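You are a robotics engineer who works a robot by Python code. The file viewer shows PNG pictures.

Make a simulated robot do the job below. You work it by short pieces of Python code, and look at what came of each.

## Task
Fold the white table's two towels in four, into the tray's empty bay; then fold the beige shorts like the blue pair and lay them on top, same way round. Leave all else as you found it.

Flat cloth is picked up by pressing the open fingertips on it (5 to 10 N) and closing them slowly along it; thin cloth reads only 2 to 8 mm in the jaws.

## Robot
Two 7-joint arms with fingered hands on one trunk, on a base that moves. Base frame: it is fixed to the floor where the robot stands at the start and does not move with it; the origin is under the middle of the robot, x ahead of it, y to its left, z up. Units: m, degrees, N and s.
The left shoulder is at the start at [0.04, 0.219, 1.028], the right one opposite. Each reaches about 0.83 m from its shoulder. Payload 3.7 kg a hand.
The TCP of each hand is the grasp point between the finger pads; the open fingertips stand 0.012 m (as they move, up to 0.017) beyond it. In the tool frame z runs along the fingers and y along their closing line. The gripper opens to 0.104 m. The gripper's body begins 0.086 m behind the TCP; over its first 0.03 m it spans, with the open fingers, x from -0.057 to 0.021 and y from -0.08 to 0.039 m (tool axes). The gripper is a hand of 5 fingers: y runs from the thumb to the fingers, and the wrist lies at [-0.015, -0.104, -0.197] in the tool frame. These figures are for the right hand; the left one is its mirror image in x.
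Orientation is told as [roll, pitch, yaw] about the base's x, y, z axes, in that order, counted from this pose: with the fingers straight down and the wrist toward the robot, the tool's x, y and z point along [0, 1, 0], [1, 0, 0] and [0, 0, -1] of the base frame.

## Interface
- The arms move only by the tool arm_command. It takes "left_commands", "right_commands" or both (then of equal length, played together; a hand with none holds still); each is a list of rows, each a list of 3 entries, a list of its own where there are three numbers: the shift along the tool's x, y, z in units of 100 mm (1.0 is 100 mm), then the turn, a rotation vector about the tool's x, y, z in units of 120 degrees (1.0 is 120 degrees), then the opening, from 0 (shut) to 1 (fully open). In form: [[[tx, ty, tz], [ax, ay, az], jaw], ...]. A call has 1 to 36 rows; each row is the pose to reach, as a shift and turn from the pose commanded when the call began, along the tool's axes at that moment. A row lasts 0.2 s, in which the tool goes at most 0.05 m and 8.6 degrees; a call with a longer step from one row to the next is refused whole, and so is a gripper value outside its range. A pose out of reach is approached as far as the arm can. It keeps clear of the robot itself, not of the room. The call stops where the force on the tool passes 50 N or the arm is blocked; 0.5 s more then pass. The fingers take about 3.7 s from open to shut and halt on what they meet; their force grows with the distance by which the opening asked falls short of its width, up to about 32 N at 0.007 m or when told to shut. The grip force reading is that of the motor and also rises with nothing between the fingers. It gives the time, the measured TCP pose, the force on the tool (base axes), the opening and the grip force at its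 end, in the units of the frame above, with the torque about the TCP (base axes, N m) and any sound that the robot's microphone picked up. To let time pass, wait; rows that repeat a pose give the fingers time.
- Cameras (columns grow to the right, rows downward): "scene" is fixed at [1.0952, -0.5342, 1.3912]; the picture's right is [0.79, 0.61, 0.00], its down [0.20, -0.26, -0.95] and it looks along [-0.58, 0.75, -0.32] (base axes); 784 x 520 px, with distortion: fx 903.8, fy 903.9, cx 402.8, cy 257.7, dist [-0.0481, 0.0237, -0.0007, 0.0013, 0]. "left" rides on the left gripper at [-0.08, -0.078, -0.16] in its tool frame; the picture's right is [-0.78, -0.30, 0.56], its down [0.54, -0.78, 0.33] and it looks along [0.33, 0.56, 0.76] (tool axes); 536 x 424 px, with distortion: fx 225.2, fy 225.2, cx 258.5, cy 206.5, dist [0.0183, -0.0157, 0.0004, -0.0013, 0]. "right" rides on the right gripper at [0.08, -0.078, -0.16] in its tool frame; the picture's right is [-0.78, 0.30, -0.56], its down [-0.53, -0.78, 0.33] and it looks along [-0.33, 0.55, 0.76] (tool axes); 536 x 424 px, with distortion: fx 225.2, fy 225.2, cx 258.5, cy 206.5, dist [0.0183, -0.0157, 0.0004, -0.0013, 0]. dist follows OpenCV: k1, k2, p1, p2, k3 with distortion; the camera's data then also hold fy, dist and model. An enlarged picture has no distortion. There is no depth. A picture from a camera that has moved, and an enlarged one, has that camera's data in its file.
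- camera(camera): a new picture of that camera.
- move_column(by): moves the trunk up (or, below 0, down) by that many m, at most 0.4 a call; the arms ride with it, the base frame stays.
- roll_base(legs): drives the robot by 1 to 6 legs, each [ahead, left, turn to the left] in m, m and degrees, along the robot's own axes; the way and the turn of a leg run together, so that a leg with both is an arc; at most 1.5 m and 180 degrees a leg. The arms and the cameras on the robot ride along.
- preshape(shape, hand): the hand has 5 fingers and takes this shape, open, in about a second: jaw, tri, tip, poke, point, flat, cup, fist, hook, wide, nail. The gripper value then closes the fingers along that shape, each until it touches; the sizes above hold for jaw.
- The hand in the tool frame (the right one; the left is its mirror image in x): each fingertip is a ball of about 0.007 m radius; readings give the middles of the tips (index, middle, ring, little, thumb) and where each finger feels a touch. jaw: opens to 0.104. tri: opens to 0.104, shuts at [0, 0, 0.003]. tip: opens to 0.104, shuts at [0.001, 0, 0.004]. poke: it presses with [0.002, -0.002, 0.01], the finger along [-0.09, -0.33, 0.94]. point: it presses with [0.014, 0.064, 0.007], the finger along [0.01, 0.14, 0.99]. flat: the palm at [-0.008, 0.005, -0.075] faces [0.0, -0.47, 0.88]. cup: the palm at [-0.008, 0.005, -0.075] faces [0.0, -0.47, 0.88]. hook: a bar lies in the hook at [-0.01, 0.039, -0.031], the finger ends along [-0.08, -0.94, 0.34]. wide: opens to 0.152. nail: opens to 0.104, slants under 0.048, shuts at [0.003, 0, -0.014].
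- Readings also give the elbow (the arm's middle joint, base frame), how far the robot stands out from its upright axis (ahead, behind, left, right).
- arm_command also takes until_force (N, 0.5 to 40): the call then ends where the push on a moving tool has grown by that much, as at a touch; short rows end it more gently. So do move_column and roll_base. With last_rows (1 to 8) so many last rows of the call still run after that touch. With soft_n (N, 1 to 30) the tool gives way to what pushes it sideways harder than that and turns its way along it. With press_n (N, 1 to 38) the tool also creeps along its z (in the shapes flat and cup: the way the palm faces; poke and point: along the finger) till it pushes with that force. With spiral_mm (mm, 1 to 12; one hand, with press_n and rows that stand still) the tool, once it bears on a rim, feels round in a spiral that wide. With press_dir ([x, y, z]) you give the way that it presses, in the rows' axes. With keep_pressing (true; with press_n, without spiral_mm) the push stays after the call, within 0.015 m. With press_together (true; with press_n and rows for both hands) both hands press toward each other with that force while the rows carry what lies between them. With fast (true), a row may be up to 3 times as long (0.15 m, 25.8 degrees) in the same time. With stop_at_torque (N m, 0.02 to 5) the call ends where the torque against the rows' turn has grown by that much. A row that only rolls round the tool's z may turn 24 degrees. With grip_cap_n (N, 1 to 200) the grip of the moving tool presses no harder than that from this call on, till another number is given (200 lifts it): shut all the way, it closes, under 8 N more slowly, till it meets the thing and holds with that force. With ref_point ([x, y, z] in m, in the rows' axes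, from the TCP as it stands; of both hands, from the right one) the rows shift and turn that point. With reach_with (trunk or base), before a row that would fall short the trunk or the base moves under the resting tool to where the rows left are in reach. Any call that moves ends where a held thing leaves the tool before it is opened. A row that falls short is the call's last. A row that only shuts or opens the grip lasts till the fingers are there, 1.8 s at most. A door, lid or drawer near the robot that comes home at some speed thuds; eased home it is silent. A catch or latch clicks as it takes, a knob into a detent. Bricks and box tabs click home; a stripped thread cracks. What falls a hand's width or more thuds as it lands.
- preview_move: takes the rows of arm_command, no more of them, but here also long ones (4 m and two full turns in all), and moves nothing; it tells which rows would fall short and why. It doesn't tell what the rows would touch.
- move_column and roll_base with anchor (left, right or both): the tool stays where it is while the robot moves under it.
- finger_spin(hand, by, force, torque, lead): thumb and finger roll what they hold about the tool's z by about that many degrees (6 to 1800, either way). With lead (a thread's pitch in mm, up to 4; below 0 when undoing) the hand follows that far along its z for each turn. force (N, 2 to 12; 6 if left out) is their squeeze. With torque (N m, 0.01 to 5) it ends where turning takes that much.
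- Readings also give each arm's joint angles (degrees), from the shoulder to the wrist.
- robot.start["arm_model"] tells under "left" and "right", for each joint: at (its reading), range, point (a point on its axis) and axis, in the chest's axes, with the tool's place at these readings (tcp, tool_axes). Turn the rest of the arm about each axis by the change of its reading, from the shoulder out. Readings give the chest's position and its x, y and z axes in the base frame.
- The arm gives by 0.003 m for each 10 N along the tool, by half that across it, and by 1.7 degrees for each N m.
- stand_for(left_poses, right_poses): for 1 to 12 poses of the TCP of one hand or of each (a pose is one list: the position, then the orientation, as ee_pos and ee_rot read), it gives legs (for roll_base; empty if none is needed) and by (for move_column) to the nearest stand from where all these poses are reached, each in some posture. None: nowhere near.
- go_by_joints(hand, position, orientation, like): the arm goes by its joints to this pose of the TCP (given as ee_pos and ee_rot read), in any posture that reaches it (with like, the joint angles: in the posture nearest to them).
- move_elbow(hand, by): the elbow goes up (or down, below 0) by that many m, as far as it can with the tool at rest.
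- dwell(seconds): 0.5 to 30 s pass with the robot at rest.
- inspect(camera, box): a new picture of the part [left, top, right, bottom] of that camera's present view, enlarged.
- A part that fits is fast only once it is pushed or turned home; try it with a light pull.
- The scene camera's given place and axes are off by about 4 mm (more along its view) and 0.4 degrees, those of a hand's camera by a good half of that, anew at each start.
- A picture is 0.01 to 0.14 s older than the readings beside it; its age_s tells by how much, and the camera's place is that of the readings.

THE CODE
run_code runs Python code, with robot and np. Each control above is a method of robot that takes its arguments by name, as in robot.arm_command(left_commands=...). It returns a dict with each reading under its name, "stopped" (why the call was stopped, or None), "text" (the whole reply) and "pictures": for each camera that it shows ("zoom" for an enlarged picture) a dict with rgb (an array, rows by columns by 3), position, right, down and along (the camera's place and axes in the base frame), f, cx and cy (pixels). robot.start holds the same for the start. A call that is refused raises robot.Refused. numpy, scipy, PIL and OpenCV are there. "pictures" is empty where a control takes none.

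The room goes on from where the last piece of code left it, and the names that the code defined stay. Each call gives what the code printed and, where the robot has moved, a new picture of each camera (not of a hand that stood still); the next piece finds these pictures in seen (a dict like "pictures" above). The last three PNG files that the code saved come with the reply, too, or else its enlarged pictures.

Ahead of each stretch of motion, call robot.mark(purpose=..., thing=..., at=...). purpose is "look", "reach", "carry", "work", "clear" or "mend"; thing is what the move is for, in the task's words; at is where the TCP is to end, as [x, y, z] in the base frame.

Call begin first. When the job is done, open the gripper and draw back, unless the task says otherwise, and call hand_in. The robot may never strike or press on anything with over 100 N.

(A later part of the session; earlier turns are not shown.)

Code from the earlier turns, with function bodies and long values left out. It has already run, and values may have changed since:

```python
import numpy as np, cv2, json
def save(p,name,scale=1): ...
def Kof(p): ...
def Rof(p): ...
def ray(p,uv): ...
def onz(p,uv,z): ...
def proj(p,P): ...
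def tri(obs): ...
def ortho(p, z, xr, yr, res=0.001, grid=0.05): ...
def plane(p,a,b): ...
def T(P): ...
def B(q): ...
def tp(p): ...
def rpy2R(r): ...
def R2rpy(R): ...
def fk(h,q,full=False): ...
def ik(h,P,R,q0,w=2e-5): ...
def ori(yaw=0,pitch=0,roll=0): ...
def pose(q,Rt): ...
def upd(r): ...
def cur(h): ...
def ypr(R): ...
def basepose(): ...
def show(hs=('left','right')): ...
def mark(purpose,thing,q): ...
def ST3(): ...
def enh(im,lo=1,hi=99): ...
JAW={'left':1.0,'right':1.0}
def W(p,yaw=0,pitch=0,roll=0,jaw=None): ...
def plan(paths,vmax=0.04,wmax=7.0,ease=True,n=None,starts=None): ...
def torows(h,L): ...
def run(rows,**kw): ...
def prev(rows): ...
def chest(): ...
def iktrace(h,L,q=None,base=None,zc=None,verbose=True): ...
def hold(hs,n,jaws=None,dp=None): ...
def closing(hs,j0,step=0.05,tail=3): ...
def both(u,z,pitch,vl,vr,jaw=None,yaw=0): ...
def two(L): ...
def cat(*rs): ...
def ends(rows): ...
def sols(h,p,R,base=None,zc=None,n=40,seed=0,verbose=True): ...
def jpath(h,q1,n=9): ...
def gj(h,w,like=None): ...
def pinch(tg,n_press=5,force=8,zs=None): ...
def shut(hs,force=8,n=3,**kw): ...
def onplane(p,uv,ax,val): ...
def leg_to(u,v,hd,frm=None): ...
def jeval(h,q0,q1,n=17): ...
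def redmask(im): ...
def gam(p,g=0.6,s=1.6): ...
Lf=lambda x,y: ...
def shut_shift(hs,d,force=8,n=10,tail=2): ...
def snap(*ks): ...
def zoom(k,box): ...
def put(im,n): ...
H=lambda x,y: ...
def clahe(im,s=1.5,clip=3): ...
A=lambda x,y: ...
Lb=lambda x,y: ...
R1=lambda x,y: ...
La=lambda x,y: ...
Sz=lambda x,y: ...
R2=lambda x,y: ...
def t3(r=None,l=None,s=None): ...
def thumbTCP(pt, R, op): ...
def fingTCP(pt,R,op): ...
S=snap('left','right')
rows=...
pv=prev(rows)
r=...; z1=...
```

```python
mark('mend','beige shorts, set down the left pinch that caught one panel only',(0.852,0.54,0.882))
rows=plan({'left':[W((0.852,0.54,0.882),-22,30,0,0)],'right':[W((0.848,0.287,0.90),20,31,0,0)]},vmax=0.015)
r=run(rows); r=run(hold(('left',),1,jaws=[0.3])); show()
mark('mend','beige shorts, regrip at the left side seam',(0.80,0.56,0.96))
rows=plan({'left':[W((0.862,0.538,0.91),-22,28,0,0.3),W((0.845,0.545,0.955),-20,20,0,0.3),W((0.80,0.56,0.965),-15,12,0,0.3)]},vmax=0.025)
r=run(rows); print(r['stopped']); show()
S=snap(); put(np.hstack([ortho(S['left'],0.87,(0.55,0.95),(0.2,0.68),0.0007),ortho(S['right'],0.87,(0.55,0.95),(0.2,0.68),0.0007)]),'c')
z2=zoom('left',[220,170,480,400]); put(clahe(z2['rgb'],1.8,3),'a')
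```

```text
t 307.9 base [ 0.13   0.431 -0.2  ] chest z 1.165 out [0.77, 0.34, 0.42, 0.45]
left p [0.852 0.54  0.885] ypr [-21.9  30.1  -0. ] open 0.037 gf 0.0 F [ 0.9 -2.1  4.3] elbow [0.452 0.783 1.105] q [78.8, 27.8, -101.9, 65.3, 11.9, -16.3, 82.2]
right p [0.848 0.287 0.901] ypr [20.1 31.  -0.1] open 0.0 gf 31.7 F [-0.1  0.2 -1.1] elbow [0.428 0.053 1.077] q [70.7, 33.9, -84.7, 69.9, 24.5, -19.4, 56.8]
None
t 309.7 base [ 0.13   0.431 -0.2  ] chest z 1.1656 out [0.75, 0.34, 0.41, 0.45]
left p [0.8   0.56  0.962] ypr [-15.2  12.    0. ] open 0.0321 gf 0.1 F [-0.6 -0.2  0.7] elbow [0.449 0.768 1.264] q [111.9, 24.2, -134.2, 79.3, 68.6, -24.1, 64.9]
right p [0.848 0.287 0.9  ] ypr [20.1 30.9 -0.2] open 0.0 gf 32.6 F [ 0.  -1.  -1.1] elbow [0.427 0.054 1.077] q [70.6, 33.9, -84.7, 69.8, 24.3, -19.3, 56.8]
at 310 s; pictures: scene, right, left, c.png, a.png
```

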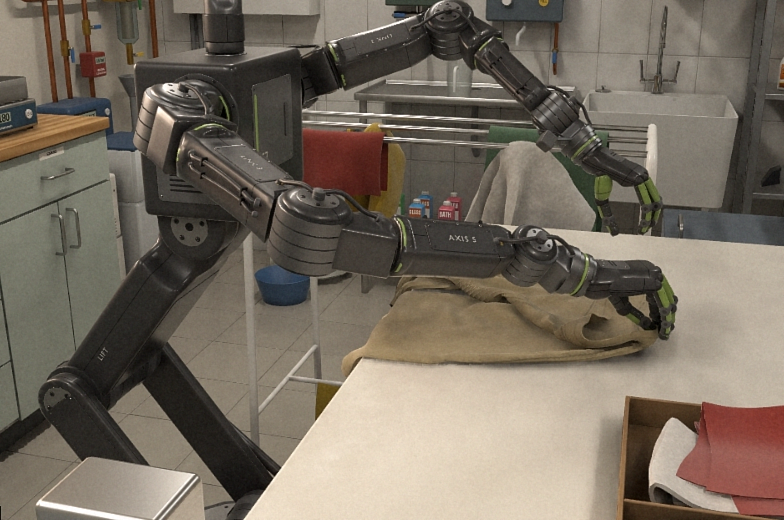

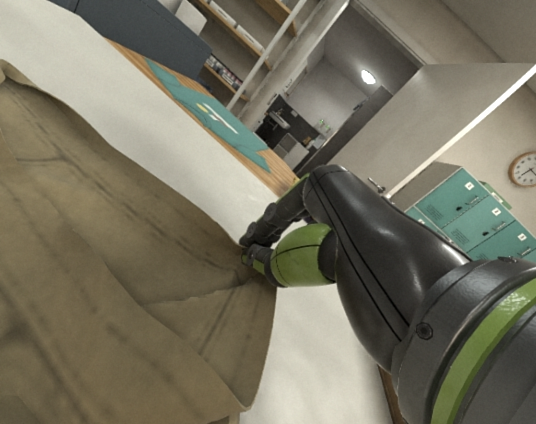

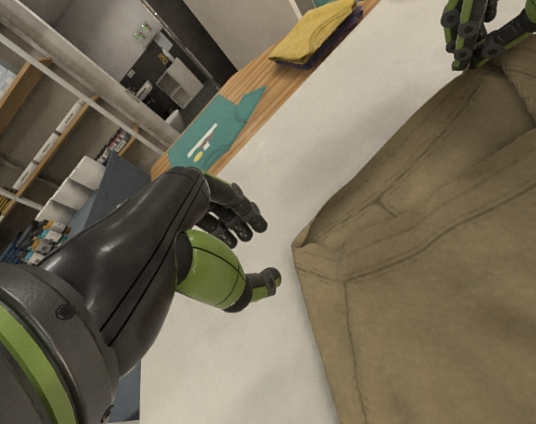

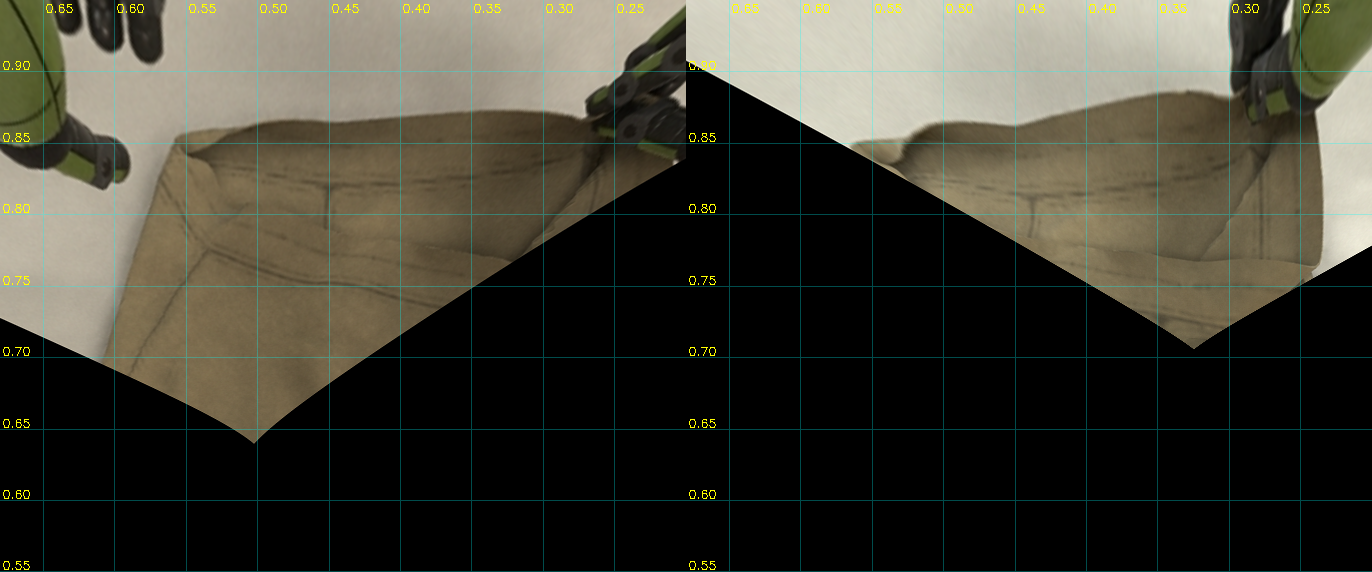

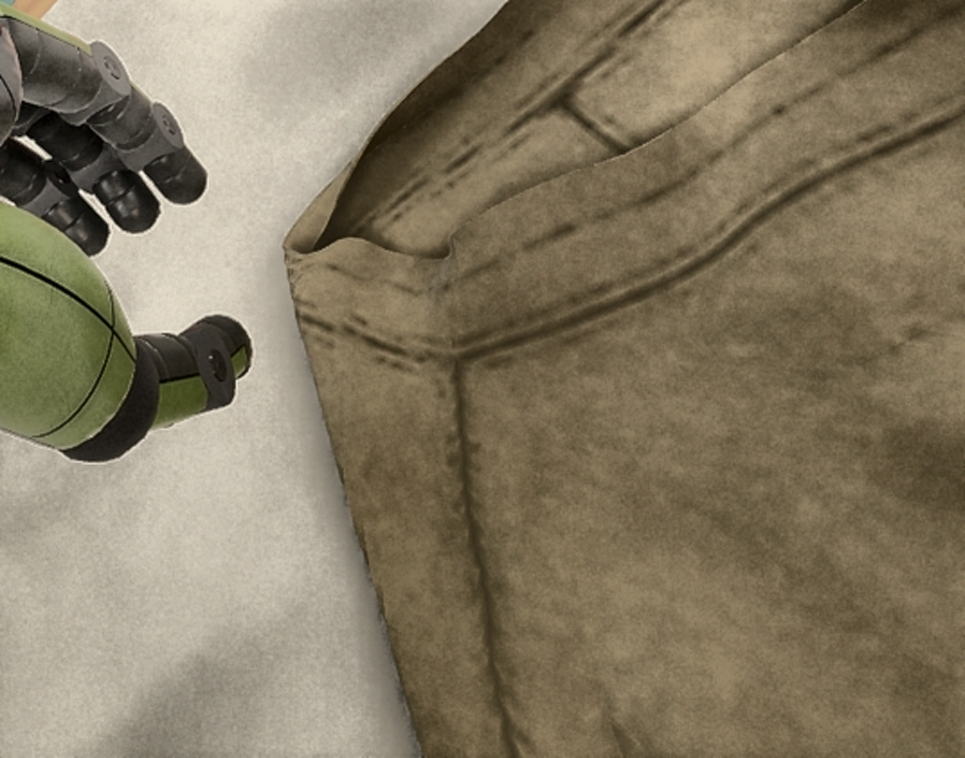

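```python
for q in [(0.815,0.525,0.87),(0.80,0.523,0.89),(0.845,0.555,0.87)]:
    print([np.round(proj(S[c],np.array(q))) for c in ('scene','right','left')])
print(S['left']['position'],S['right']['position'])
z3=zoom('right',[0,30,120,150]); z1=zoom('scene',[540,240,680,340])
put(clahe(z3['rgb'],1.6,3),'b'); put(clahe(z1['rgb'],1.4,3),'c')
```

```text
[array([[635., 283.]]), array([[-14.,  81.]]), array([[328., 248.]])]
[array([[626., 271.]]), array([[-31.,  53.]]), array([[330., 250.]])]
[array([[653., 278.]]), array([[ 6., 65.]]), array([[295., 249.]])]
[0.673 0.512 1.101] [0.681 0.312 0.996]
at 310 s; pictures: b.png, c.png
```

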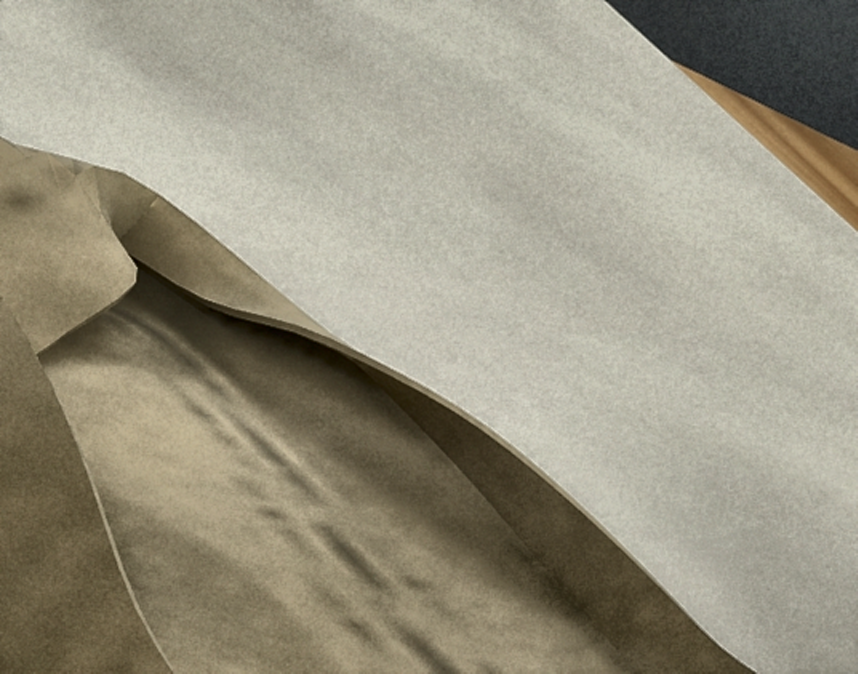

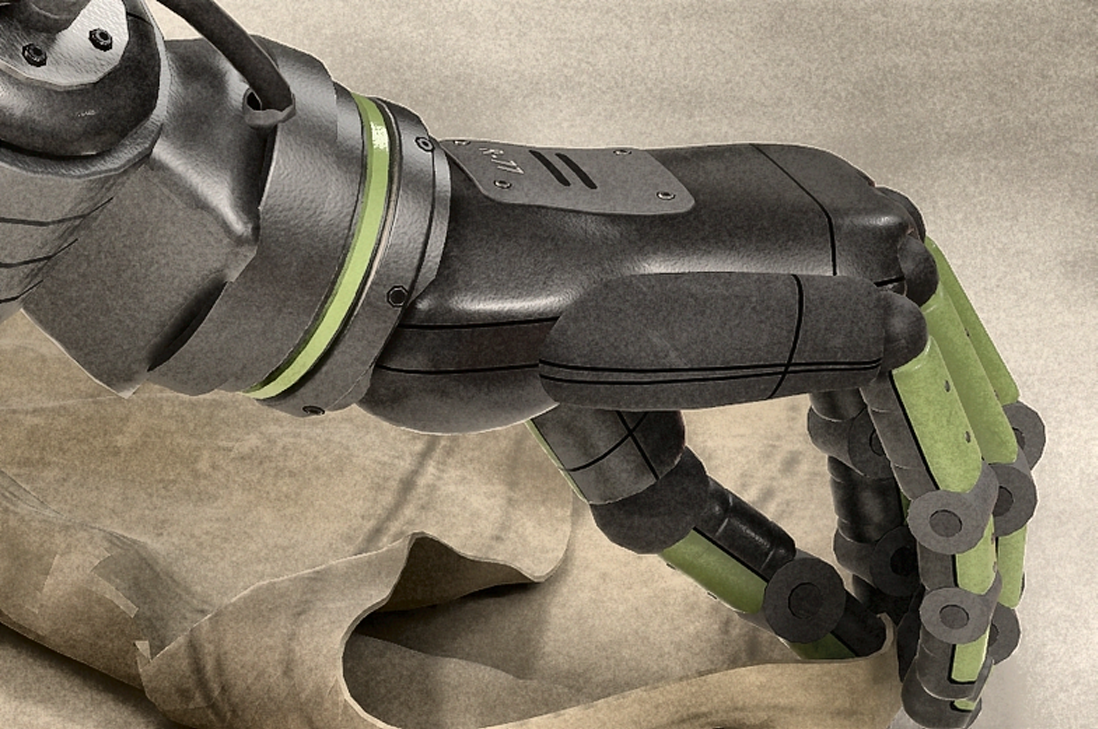

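```python
def curve3(pa,ca,pb,cb,sa,sb):
    cb=np.array(cb,float); t=np.linspace(0,len(cb)-1,200); cbb=np.stack([np.interp(t,range(len(cb)),cb[:,i]) for i in (0,1)],1)
    for a in ca:
        best=min(((tri([(pa,np.array(a)/sa),(pb,b/sb)]),b) for b in cbb),key=lambda x:x[0][1][0])
        print(a,best[1].round(),best[0][0].round(4),round(best[0][1][0],4))
Ledge=[(315,250),(350,237),(400,252),(445,259),(453,235),(480,212),(545,180),(635,148),(720,96)]
curve3(z3,[(135,272),(100,308),(40,351)],z2,Ledge,1.6,1.8)
print(); curve3(z3,[(3,300),(36,353),(75,440),(110,540),(170,668)],z2,Ledge+[(860,2)],1.6,1.8)
print('front band seam',tri([(S['right'],(62,158)),(z2,np.array((568,100))/1.8)]))
print('dog ear edge'); curve3(z3,[(135,260),(210,302),(300,326),(380,370)],z2,[(290,250),(315,248),(335,205),(352,165),(385,112),(440,58),(505,0)],1.6,1.8)
```

```text
(135, 272) [354. 238.] [0.832 0.534 0.871] 0.0001
(100, 308) [378. 246.] [0.826 0.529 0.866] 0.0
(40, 351) [457. 232.] [0.806 0.506 0.873] 0.0

(3, 300) [453. 235.] [0.803 0.508 0.878] 0.0
(36, 353) [453. 235.] [0.807 0.508 0.871] 0.0
(75, 440) [424. 256.] [0.821 0.52  0.85 ] 0.0
(110, 540) [447. 252.] [0.823 0.513 0.837] 0.0
(170, 668) [444. 259.] [0.837 0.516 0.808] 0.0002
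front band seam (array([0.82 , 0.447, 0.861]), [0.0009981403692497946, 0.0009981403692497146])
dog ear edge
(135, 260) [315. 248.] [0.844 0.549 0.865] 0.0015
(210, 302) [295. 250.] [0.859 0.557 0.855] 0.0
(300, 326) [336. 202.] [0.851 0.53  0.869] 0.0001
(380, 370) [348. 175.] [0.856 0.52  0.87 ] 0.0
at 310 s; pictures: none, as the robot has not moved
```

```python
tg=np.array([0.786,0.523,0.876])
mark('mend','beige shorts, regrip at the left side seam',tg)
r=upd(robot.roll_base(legs=[leg_to(0.18,0.431,0)],anchor='both')); print(r['stopped']); show()
rows=plan({'left':[W((0.792,0.54,0.94),-50,8,0,0.53),W((0.786,0.523,0.90),-86,0,3,0.53)]},vmax=0.02,wmax=6.5)
rows['left']=[(p,R,0.53) for p,R,j in rows['left']]
pv=prev(rows); iktrace('left',rows['left'][::2]+rows['left'][-1:])
if 'every row is in reach' in pv['text']:
    r=run(rows); print(r['stopped']); show()
    S=snap(); put(ortho(S['left'],0.868,(0.65,0.92),(0.38,0.68),0.0004),'c')
    z2b=zoom('left',[170,150,400,330]); put(clahe(z2b['rgb'],1.8,3),'a'); z3=zoom('right',[0,0,160,170]); put(clahe(z3['rgb'],1.6,3),'b')
```

```text
None
t 311.9 base [0.178 0.435 0.2  ] chest z 1.1658 out [0.7, 0.34, 0.45, 0.49]
left p [0.8   0.56  0.962] ypr [-15.1  11.9   0. ] open 0.0321 gf 0.0 F [-0.3 -0.3  0.8] elbow [0.48  0.802 1.266] q [113.4, 30.8, -130.7, 93.7, 54.3, -31.8, 76.8]
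right p [0.848 0.286 0.9  ] ypr [20.2 30.9 -0.1] open 0.0 gf 31.8 F [ 0.4 -1.1 -0.8] elbow [0.448 0.021 1.061] q [64.3, 41.2, -78.5, 85.6, 16.8, -27.1, 60.4]
13 rows; every row is in reach
left fingertips at the last pose, as now bent (base frame): [[0.521, 0.768, 0.896], [0.536, 0.775, 0.897], [0.55, 0.783, 0.902], [0.564, 0.788, 0.915], [0.504, 0.812, 0.897]]
left [0.799 0.558 0.961] [-18.  12.   0.] err 0.000 [ 114.   31. -132.   93.   56.  -29.   73.] elb [0.48 0.8  1.27]
left [0.796 0.552 0.955] [-29.  10.   0.] err 0.000 [ 115.   29. -137.   89.   74.  -17.   50.] elb [0.48 0.79 1.27]
left [0.794 0.545 0.947] [-41.   9.   0.] err 0.000 [ 103.   35. -118.   83.  100.  -25.    4.] elb [0.49 0.82 1.22]
left [0.791 0.538 0.937] [-54.   7.   1.] err 0.000 [  94.   35. -106.   76.  113.  -35.  -24.] elb [0.49 0.82 1.18]
left [0.789 0.532 0.924] [-66.   5.   2.] err 0.000 [  90.   31. -100.   68.  119.  -45.  -43.] elb [0.5  0.8  1.16]
left [0.787 0.526 0.91 ] [-79.   2.   3.] err 0.000 [ 87.  26. -96.  58. 123. -55. -59.] elb [0.51 0.77 1.15]
left [0.786 0.523 0.9  ] [-86.  -0.   3.] err 0.000 [ 85.  22. -95.  52. 124. -61. -68.] elb [0.52 0.75 1.14]
left [0.786 0.523 0.9  ] [-86.  -0.   3.] err 0.000 [ 85.  22. -95.  52. 124. -61. -68.] elb [0.52 0.75 1.14]
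None
t 314.9 base [0.178 0.435 0.2  ] chest z 1.1666 out [0.7, 0.34, 0.39, 0.49]
left p [0.786 0.523 0.901] ypr [-86.1   0.1   3.1] open 0.0541 gf 0.1 F [-0.3 -0.4  0.4] elbow [0.518 0.755 1.142] q [85.6, 22.3, -95.6, 52.1, 124.3, -61.1, -68.3]
right p [0.848 0.286 0.9  ] ypr [20.2 31.  -0.1] open 0.0 gf 31.9 F [ 0.3 -0.9 -0.5] elbow [0.448 0.021 1.061] q [64.2, 41.2, -78.4, 85.6, 16.6, -27.1, 60.5]
at 315 s; pictures: scene, left, c.png, a.png, b.png
```

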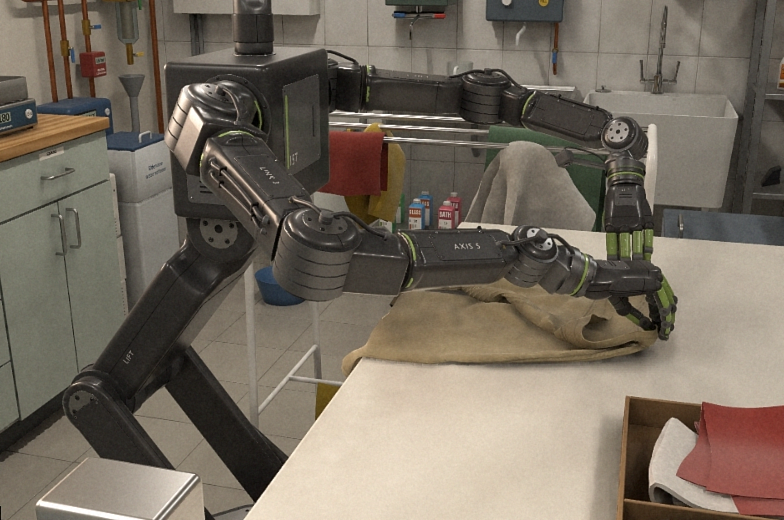

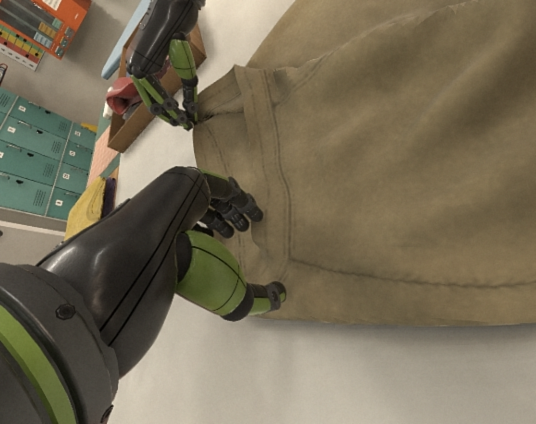

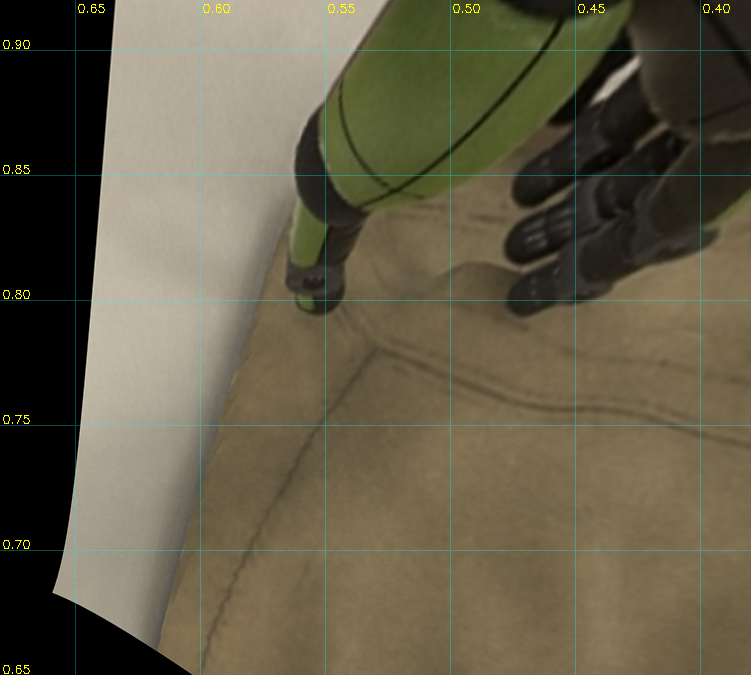

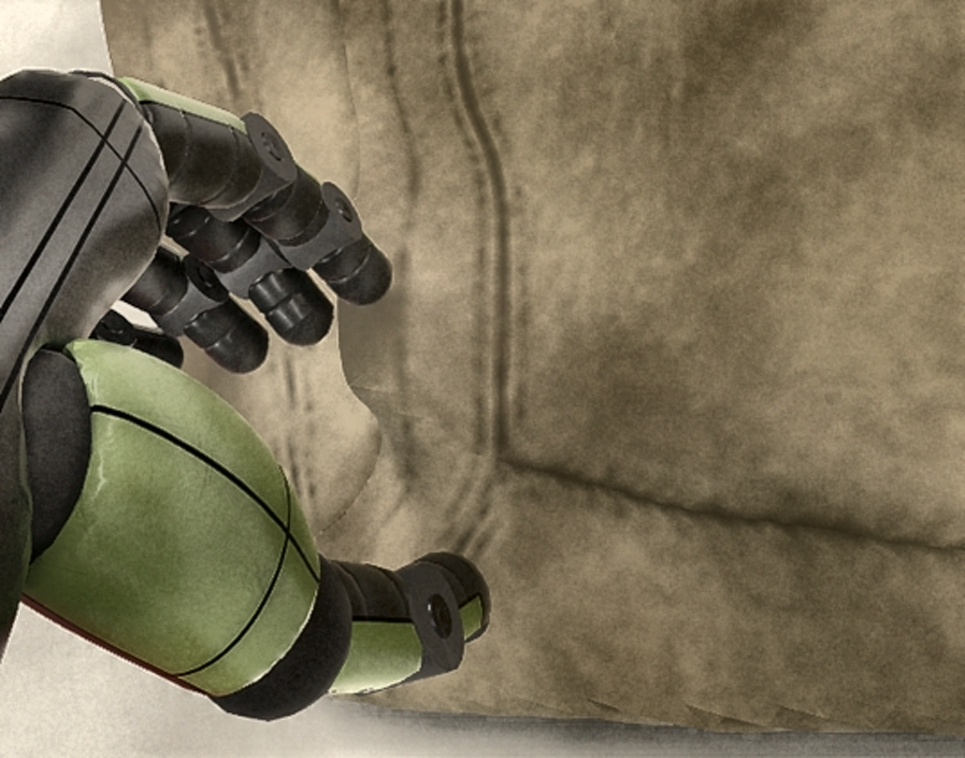

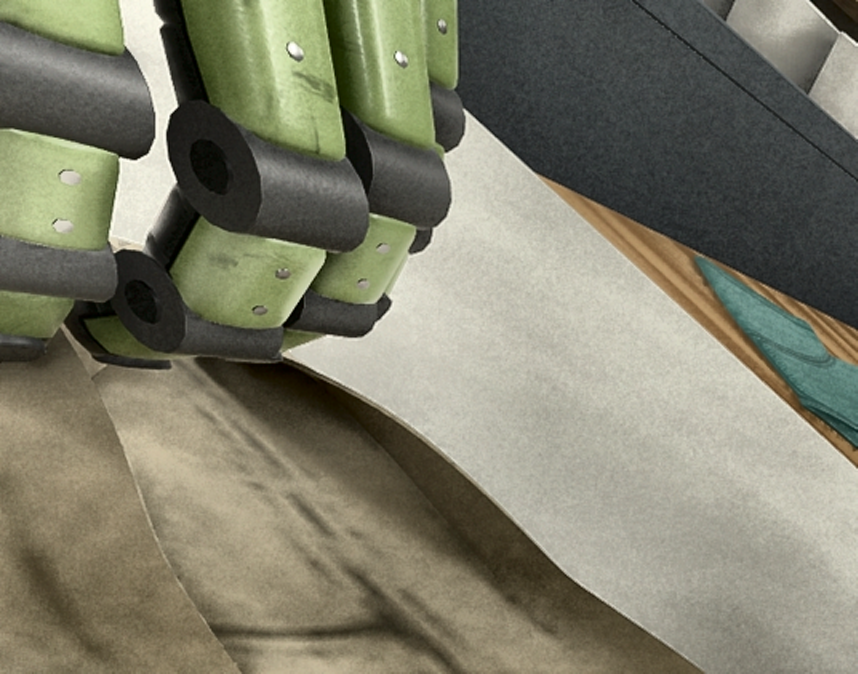

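```python
JAW['left']=0.58
tg=np.array([0.784,0.518,0.876]); Rl=ori(-86,0,2)
r=pinch({'left':(tg,Rl)},n_press=4,force=5)
p,R=cur('left'); n=11
rows={'left':[(p-R[:,1]*0.028*(i+1)/n,R,0) for i in range(n)]+[(p-R[:,1]*0.028,R,0)]*3}
r=run(rows); show(); print(r['left_fingertips'])
z2=zoom('left',[170,150,400,330]); put(clahe(z2['rgb'],1.8,3),'a'); z3=zoom('right',[0,0,160,170]); put(clahe(z3['rgb'],1.6,3),'b')
```

```text
t 317.5 base [0.178 0.435 0.2  ] chest z 1.1666 out [0.7, 0.34, 0.38, 0.49]
left p [0.784 0.518 0.875] ypr [-86.1   0.3   1.9] open 0.0612 gf 0.1 F [-0.7  0.2  4.3] elbow [0.52  0.745 1.126] q [82.4, 20.4, -94.6, 48.8, 124.0, -60.9, -70.1]
t 320.8 base [0.178 0.435 0.2  ] chest z 1.1666 out [0.7, 0.34, 0.39, 0.49]
left p [0.782 0.544 0.874] ypr [-86.1   0.2   2. ] open 0.0051 gf 32.0 F [-0.8 -1.2  3.7] elbow [0.514 0.763 1.124] q [82.0, 23.9, -93.6, 50.5, 123.5, -62.1, -71.7]
right p [0.848 0.286 0.9  ] ypr [20.2 31.  -0.1] open 0.0 gf 31.7 F [ 0.3 -0.1 -1.1] elbow [0.448 0.021 1.061] q [64.2, 41.1, -78.4, 85.5, 16.6, -27.0, 60.5]
[[-0.0062, 0.0243, 0.0034], [0.0114, 0.0017, 0.0041], [0.0276, 0.0111, 0.0012], [0.0434, 0.0148, -0.0125], [-0.0051, 0.0109, -0.0042]]
at 322 s; pictures: scene, left, a.png, b.png
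```

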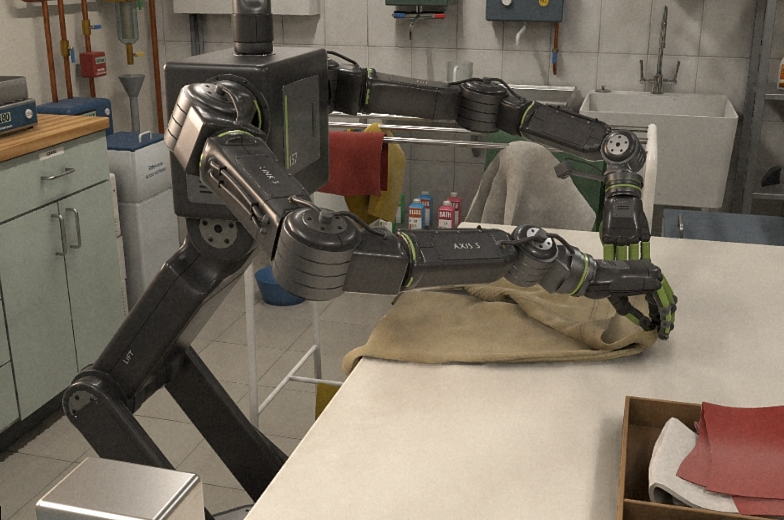

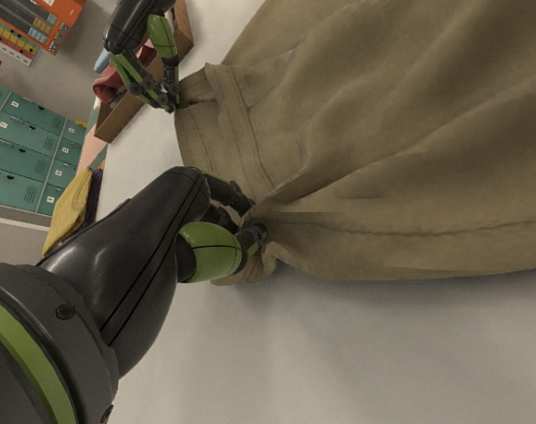

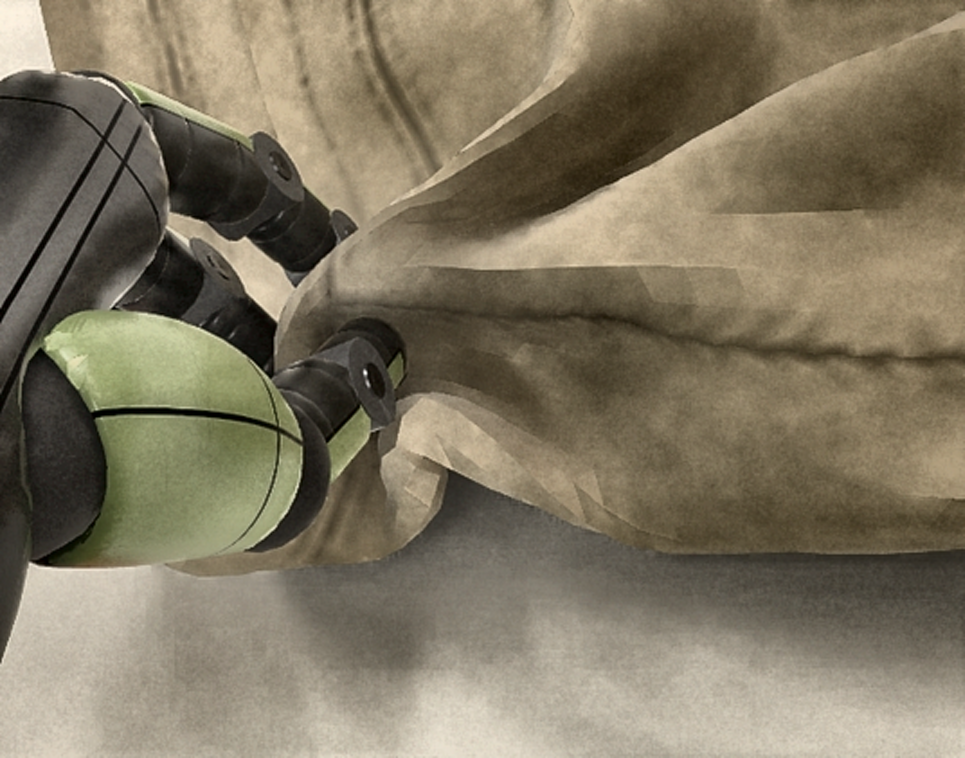

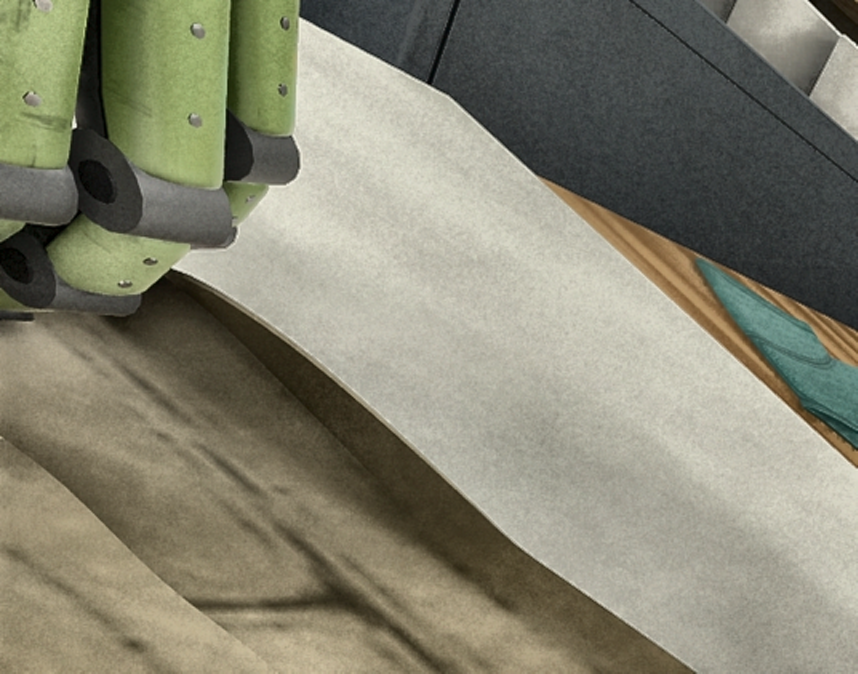

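```python
mark('work','beige shorts, spread the waistband',(0.80,0.548,0.93))
rows=plan({'left':[W((0.785,0.544,0.895),-85,2,2,0),W((0.80,0.548,0.93),-78,12,2,0)]},vmax=0.012,wmax=4)
r=run(rows); show(); print(r['left_fingertips'])
z2=zoom('left',[170,100,430,340]); put(clahe(z2['rgb'],1.8,3),'a'); z3=zoom('right',[0,0,260,270]); put(clahe(z3['rgb'],1.8,3),'b')
```

```text
t 323.4 base [0.178 0.435 0.2  ] chest z 1.1652 out [0.7, 0.34, 0.42, 0.49]
left p [0.8   0.549 0.927] ypr [-78.   11.7   2.1] open 0.0017 gf 32.2 F [-0.8 -1.4 -0.4] elbow [0.501 0.794 1.132] q [83.0, 29.9, -89.0, 54.5, 130.3, -57.7, -69.2]
right p [0.848 0.286 0.901] ypr [20.2 31.  -0.1] open 0.0 gf 31.9 F [ 0.6 -1.1 -0.6] elbow [0.448 0.021 1.061] q [64.4, 41.2, -78.5, 85.7, 16.9, -27.2, 60.4]
[[-0.0058, 0.0274, 0.0036], [0.0116, -0.0033, 0.0028], [0.027, 0.01, 0.0013], [0.0424, 0.0109, -0.013], [-0.0065, 0.0148, -0.0027]]
at 324 s; pictures: scene, left, a.png, b.png
```

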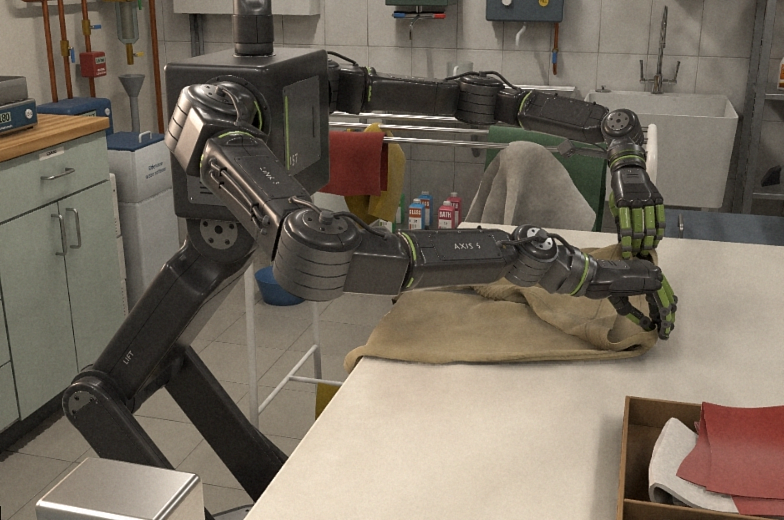

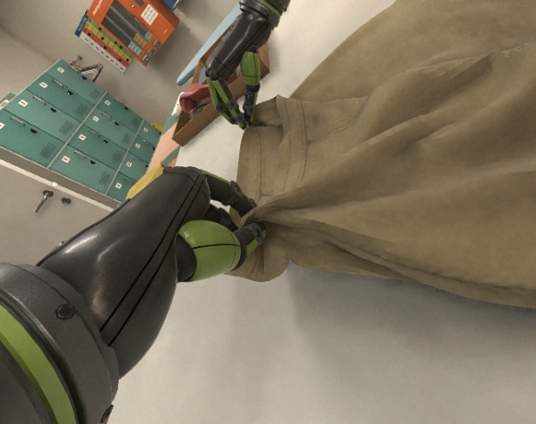

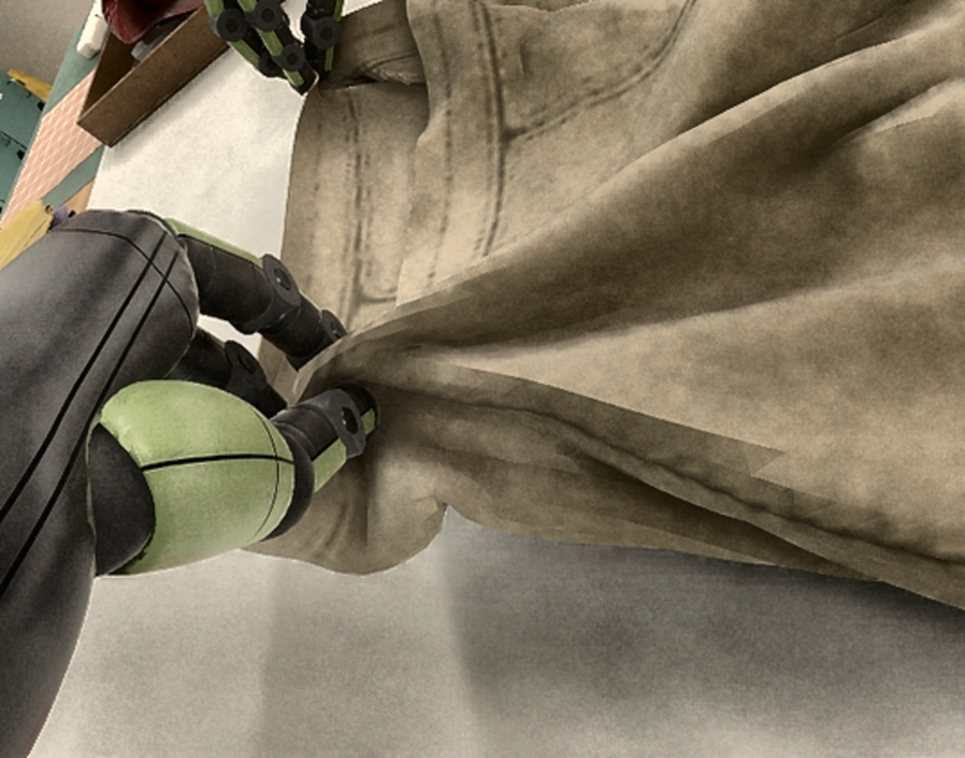

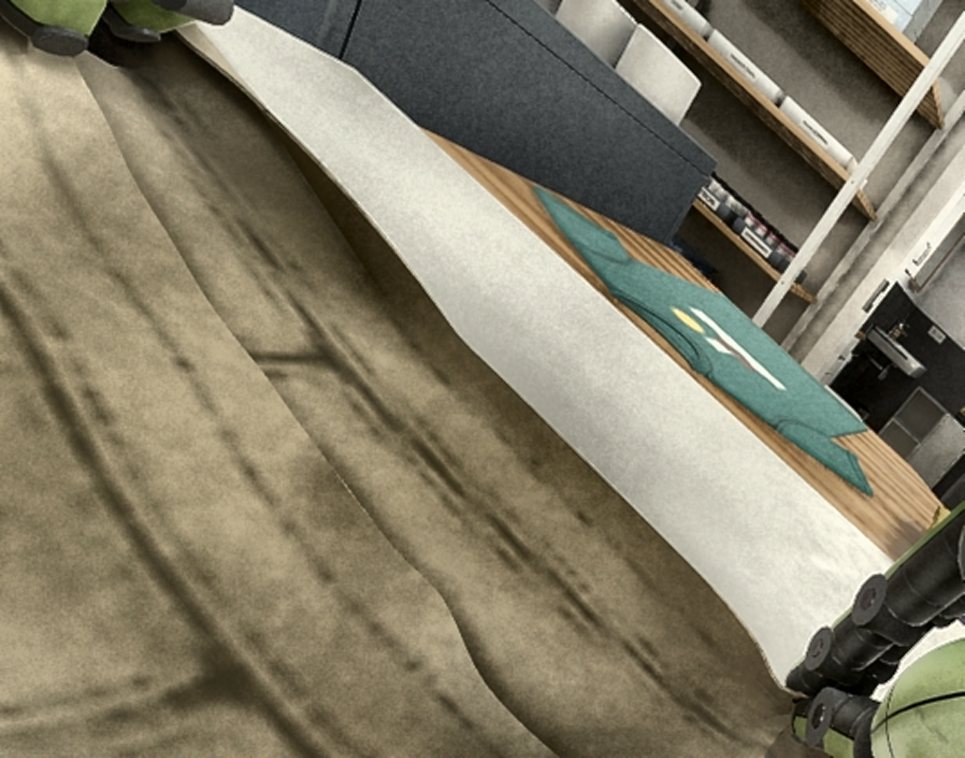

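```python
mark('work','beige shorts, spread the waistband',(0.83,0.63,0.93))
rows=plan({'left':[W((0.83,0.63,0.93),-72,22,2,0)]},vmax=0.008,wmax=4,ease=False)
r=run(rows,until_force=3.0); print(r['stopped']); show(); print(r['left_fingertips'])
z2=zoom('left',[170,70,450,340]); put(clahe(z2['rgb'],1.8,3),'a'); z3=zoom('right',[0,0,260,270]); put(clahe(z3['rgb'],1.8,3),'b')
```

```text
STOPPED: stopped in row 3 (left hand): the force on the tool changed by as much as was asked; the commanded pose now lies on the row's line, as far along as the tool got
stopped in row 3 (left hand): the force on the tool changed by as much as was asked; the commanded pose now lies on the row's line, as far along as the tool got
t 325.1 base [0.178 0.435 0.2  ] chest z 1.1653 out [0.7, 0.34, 0.43, 0.49]
left p [0.805 0.561 0.928] ypr [-76.8  13.8   1.8] open 0.0017 gf 32.0 F [-0.7 -2.6 -0.6] elbow [0.498 0.798 1.126] q [81.6, 30.7, -86.6, 52.6, 131.4, -58.6, -71.2]
right p [0.848 0.288 0.901] ypr [20.2 31.  -0.1] open 0.0 gf 32.1 F [ 0.3  0.3 -0.9] elbow [0.448 0.021 1.06 ] q [64.3, 41.1, -78.4, 85.8, 16.7, -27.3, 60.5]
[[-0.0058, 0.0274, 0.0036], [0.0116, -0.0033, 0.0028], [0.027, 0.01, 0.0013], [0.0424, 0.0109, -0.013], [-0.0063, 0.0153, -0.0043]]
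at 326 s; pictures: scene, left, a.png, b.png
```

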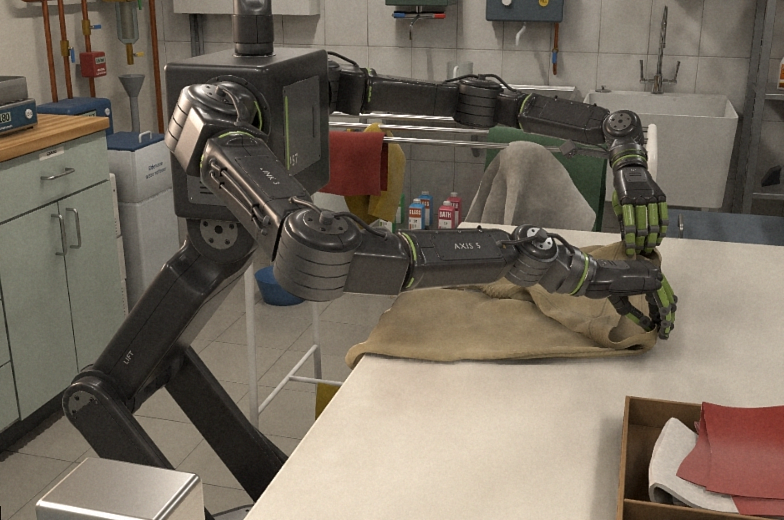

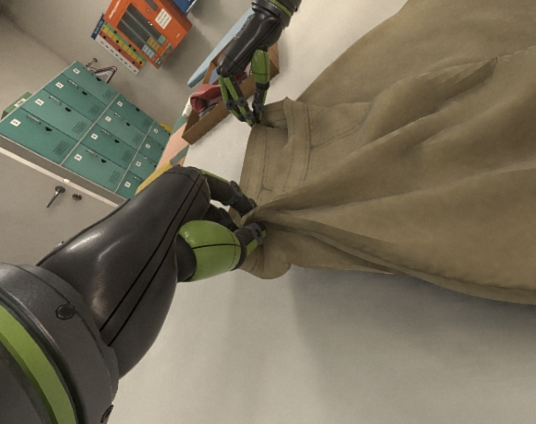

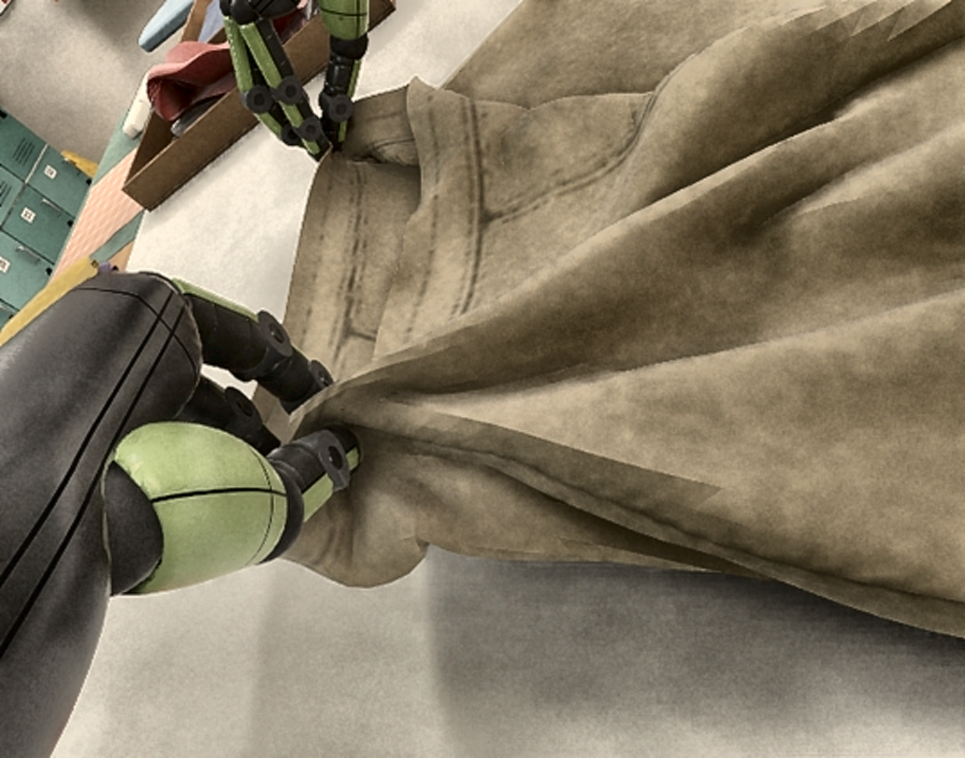

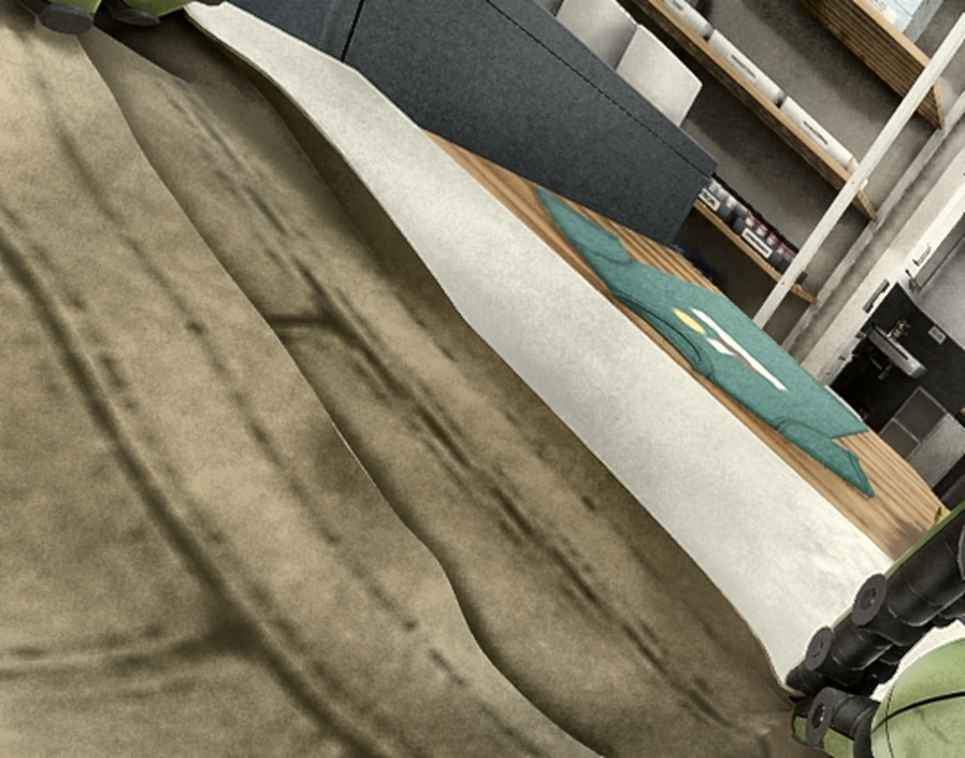

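```python
mark('mend','beige shorts, let the lower layer slip from the pinch',(0.815,0.59,0.93))
r=run(hold(('left',),2),grip_cap_n=2.5); show(('left',)); print(r['left_fingertips'])
rows=plan({'left':[W((0.815,0.59,0.93),-76,16,2,0)]},vmax=0.004,wmax=4,ease=False)
r=run(rows,until_force=6.0); print(r['stopped']); show(); print(r['left_fingertips'])
z2=zoom('left',[170,70,450,340]); put(clahe(z2['rgb'],1.8,3),'a'); z3=zoom('right',[0,0,260,270]); put(clahe(z3['rgb'],1.8,3),'b')
```

```text
t 326.5 base [0.178 0.435 0.2  ] chest z 1.1653 out [0.7, 0.34, 0.43, 0.49]
left p [0.805 0.561 0.928] ypr [-76.7  13.7   1.8] open 0.0025 gf 3.9 F [-0.4 -0.6  0.3] elbow [0.498 0.798 1.126] q [81.6, 30.8, -86.6, 52.6, 131.3, -58.5, -71.2]
[[-0.0064, 0.0275, 0.0033], [0.0116, -0.0033, 0.0028], [0.027, 0.01, 0.0013], [0.0424, 0.0109, -0.013], [-0.0044, 0.0098, -0.0009]]
None
t 328.6 base [0.178 0.435 0.2  ] chest z 1.1653 out [0.7, 0.34, 0.43, 0.49]
left p [0.815 0.59  0.93 ] ypr [-76.1  16.    2. ] open 0.0032 gf 2.8 F [-0.8 -2.6 -0.6] elbow [0.495 0.801 1.12 ] q [80.1, 31.4, -83.2, 47.3, 133.1, -62.3, -76.3]
right p [0.848 0.288 0.901] ypr [20.3 31.  -0.1] open 0.0 gf 32.1 F [ 0.5  0.4 -0.9] elbow [0.448 0.021 1.06 ] q [64.3, 41.1, -78.4, 85.8, 16.7, -27.3, 60.5]
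[[-0.0059, 0.0279, 0.0043], [0.0112, -0.0017, 0.0041], [0.027, 0.01, 0.0013], [0.0424, 0.0109, -0.013], [-0.0042, 0.0046, 0.0009]]
at 329 s; pictures: scene, left, a.png, b.png
```

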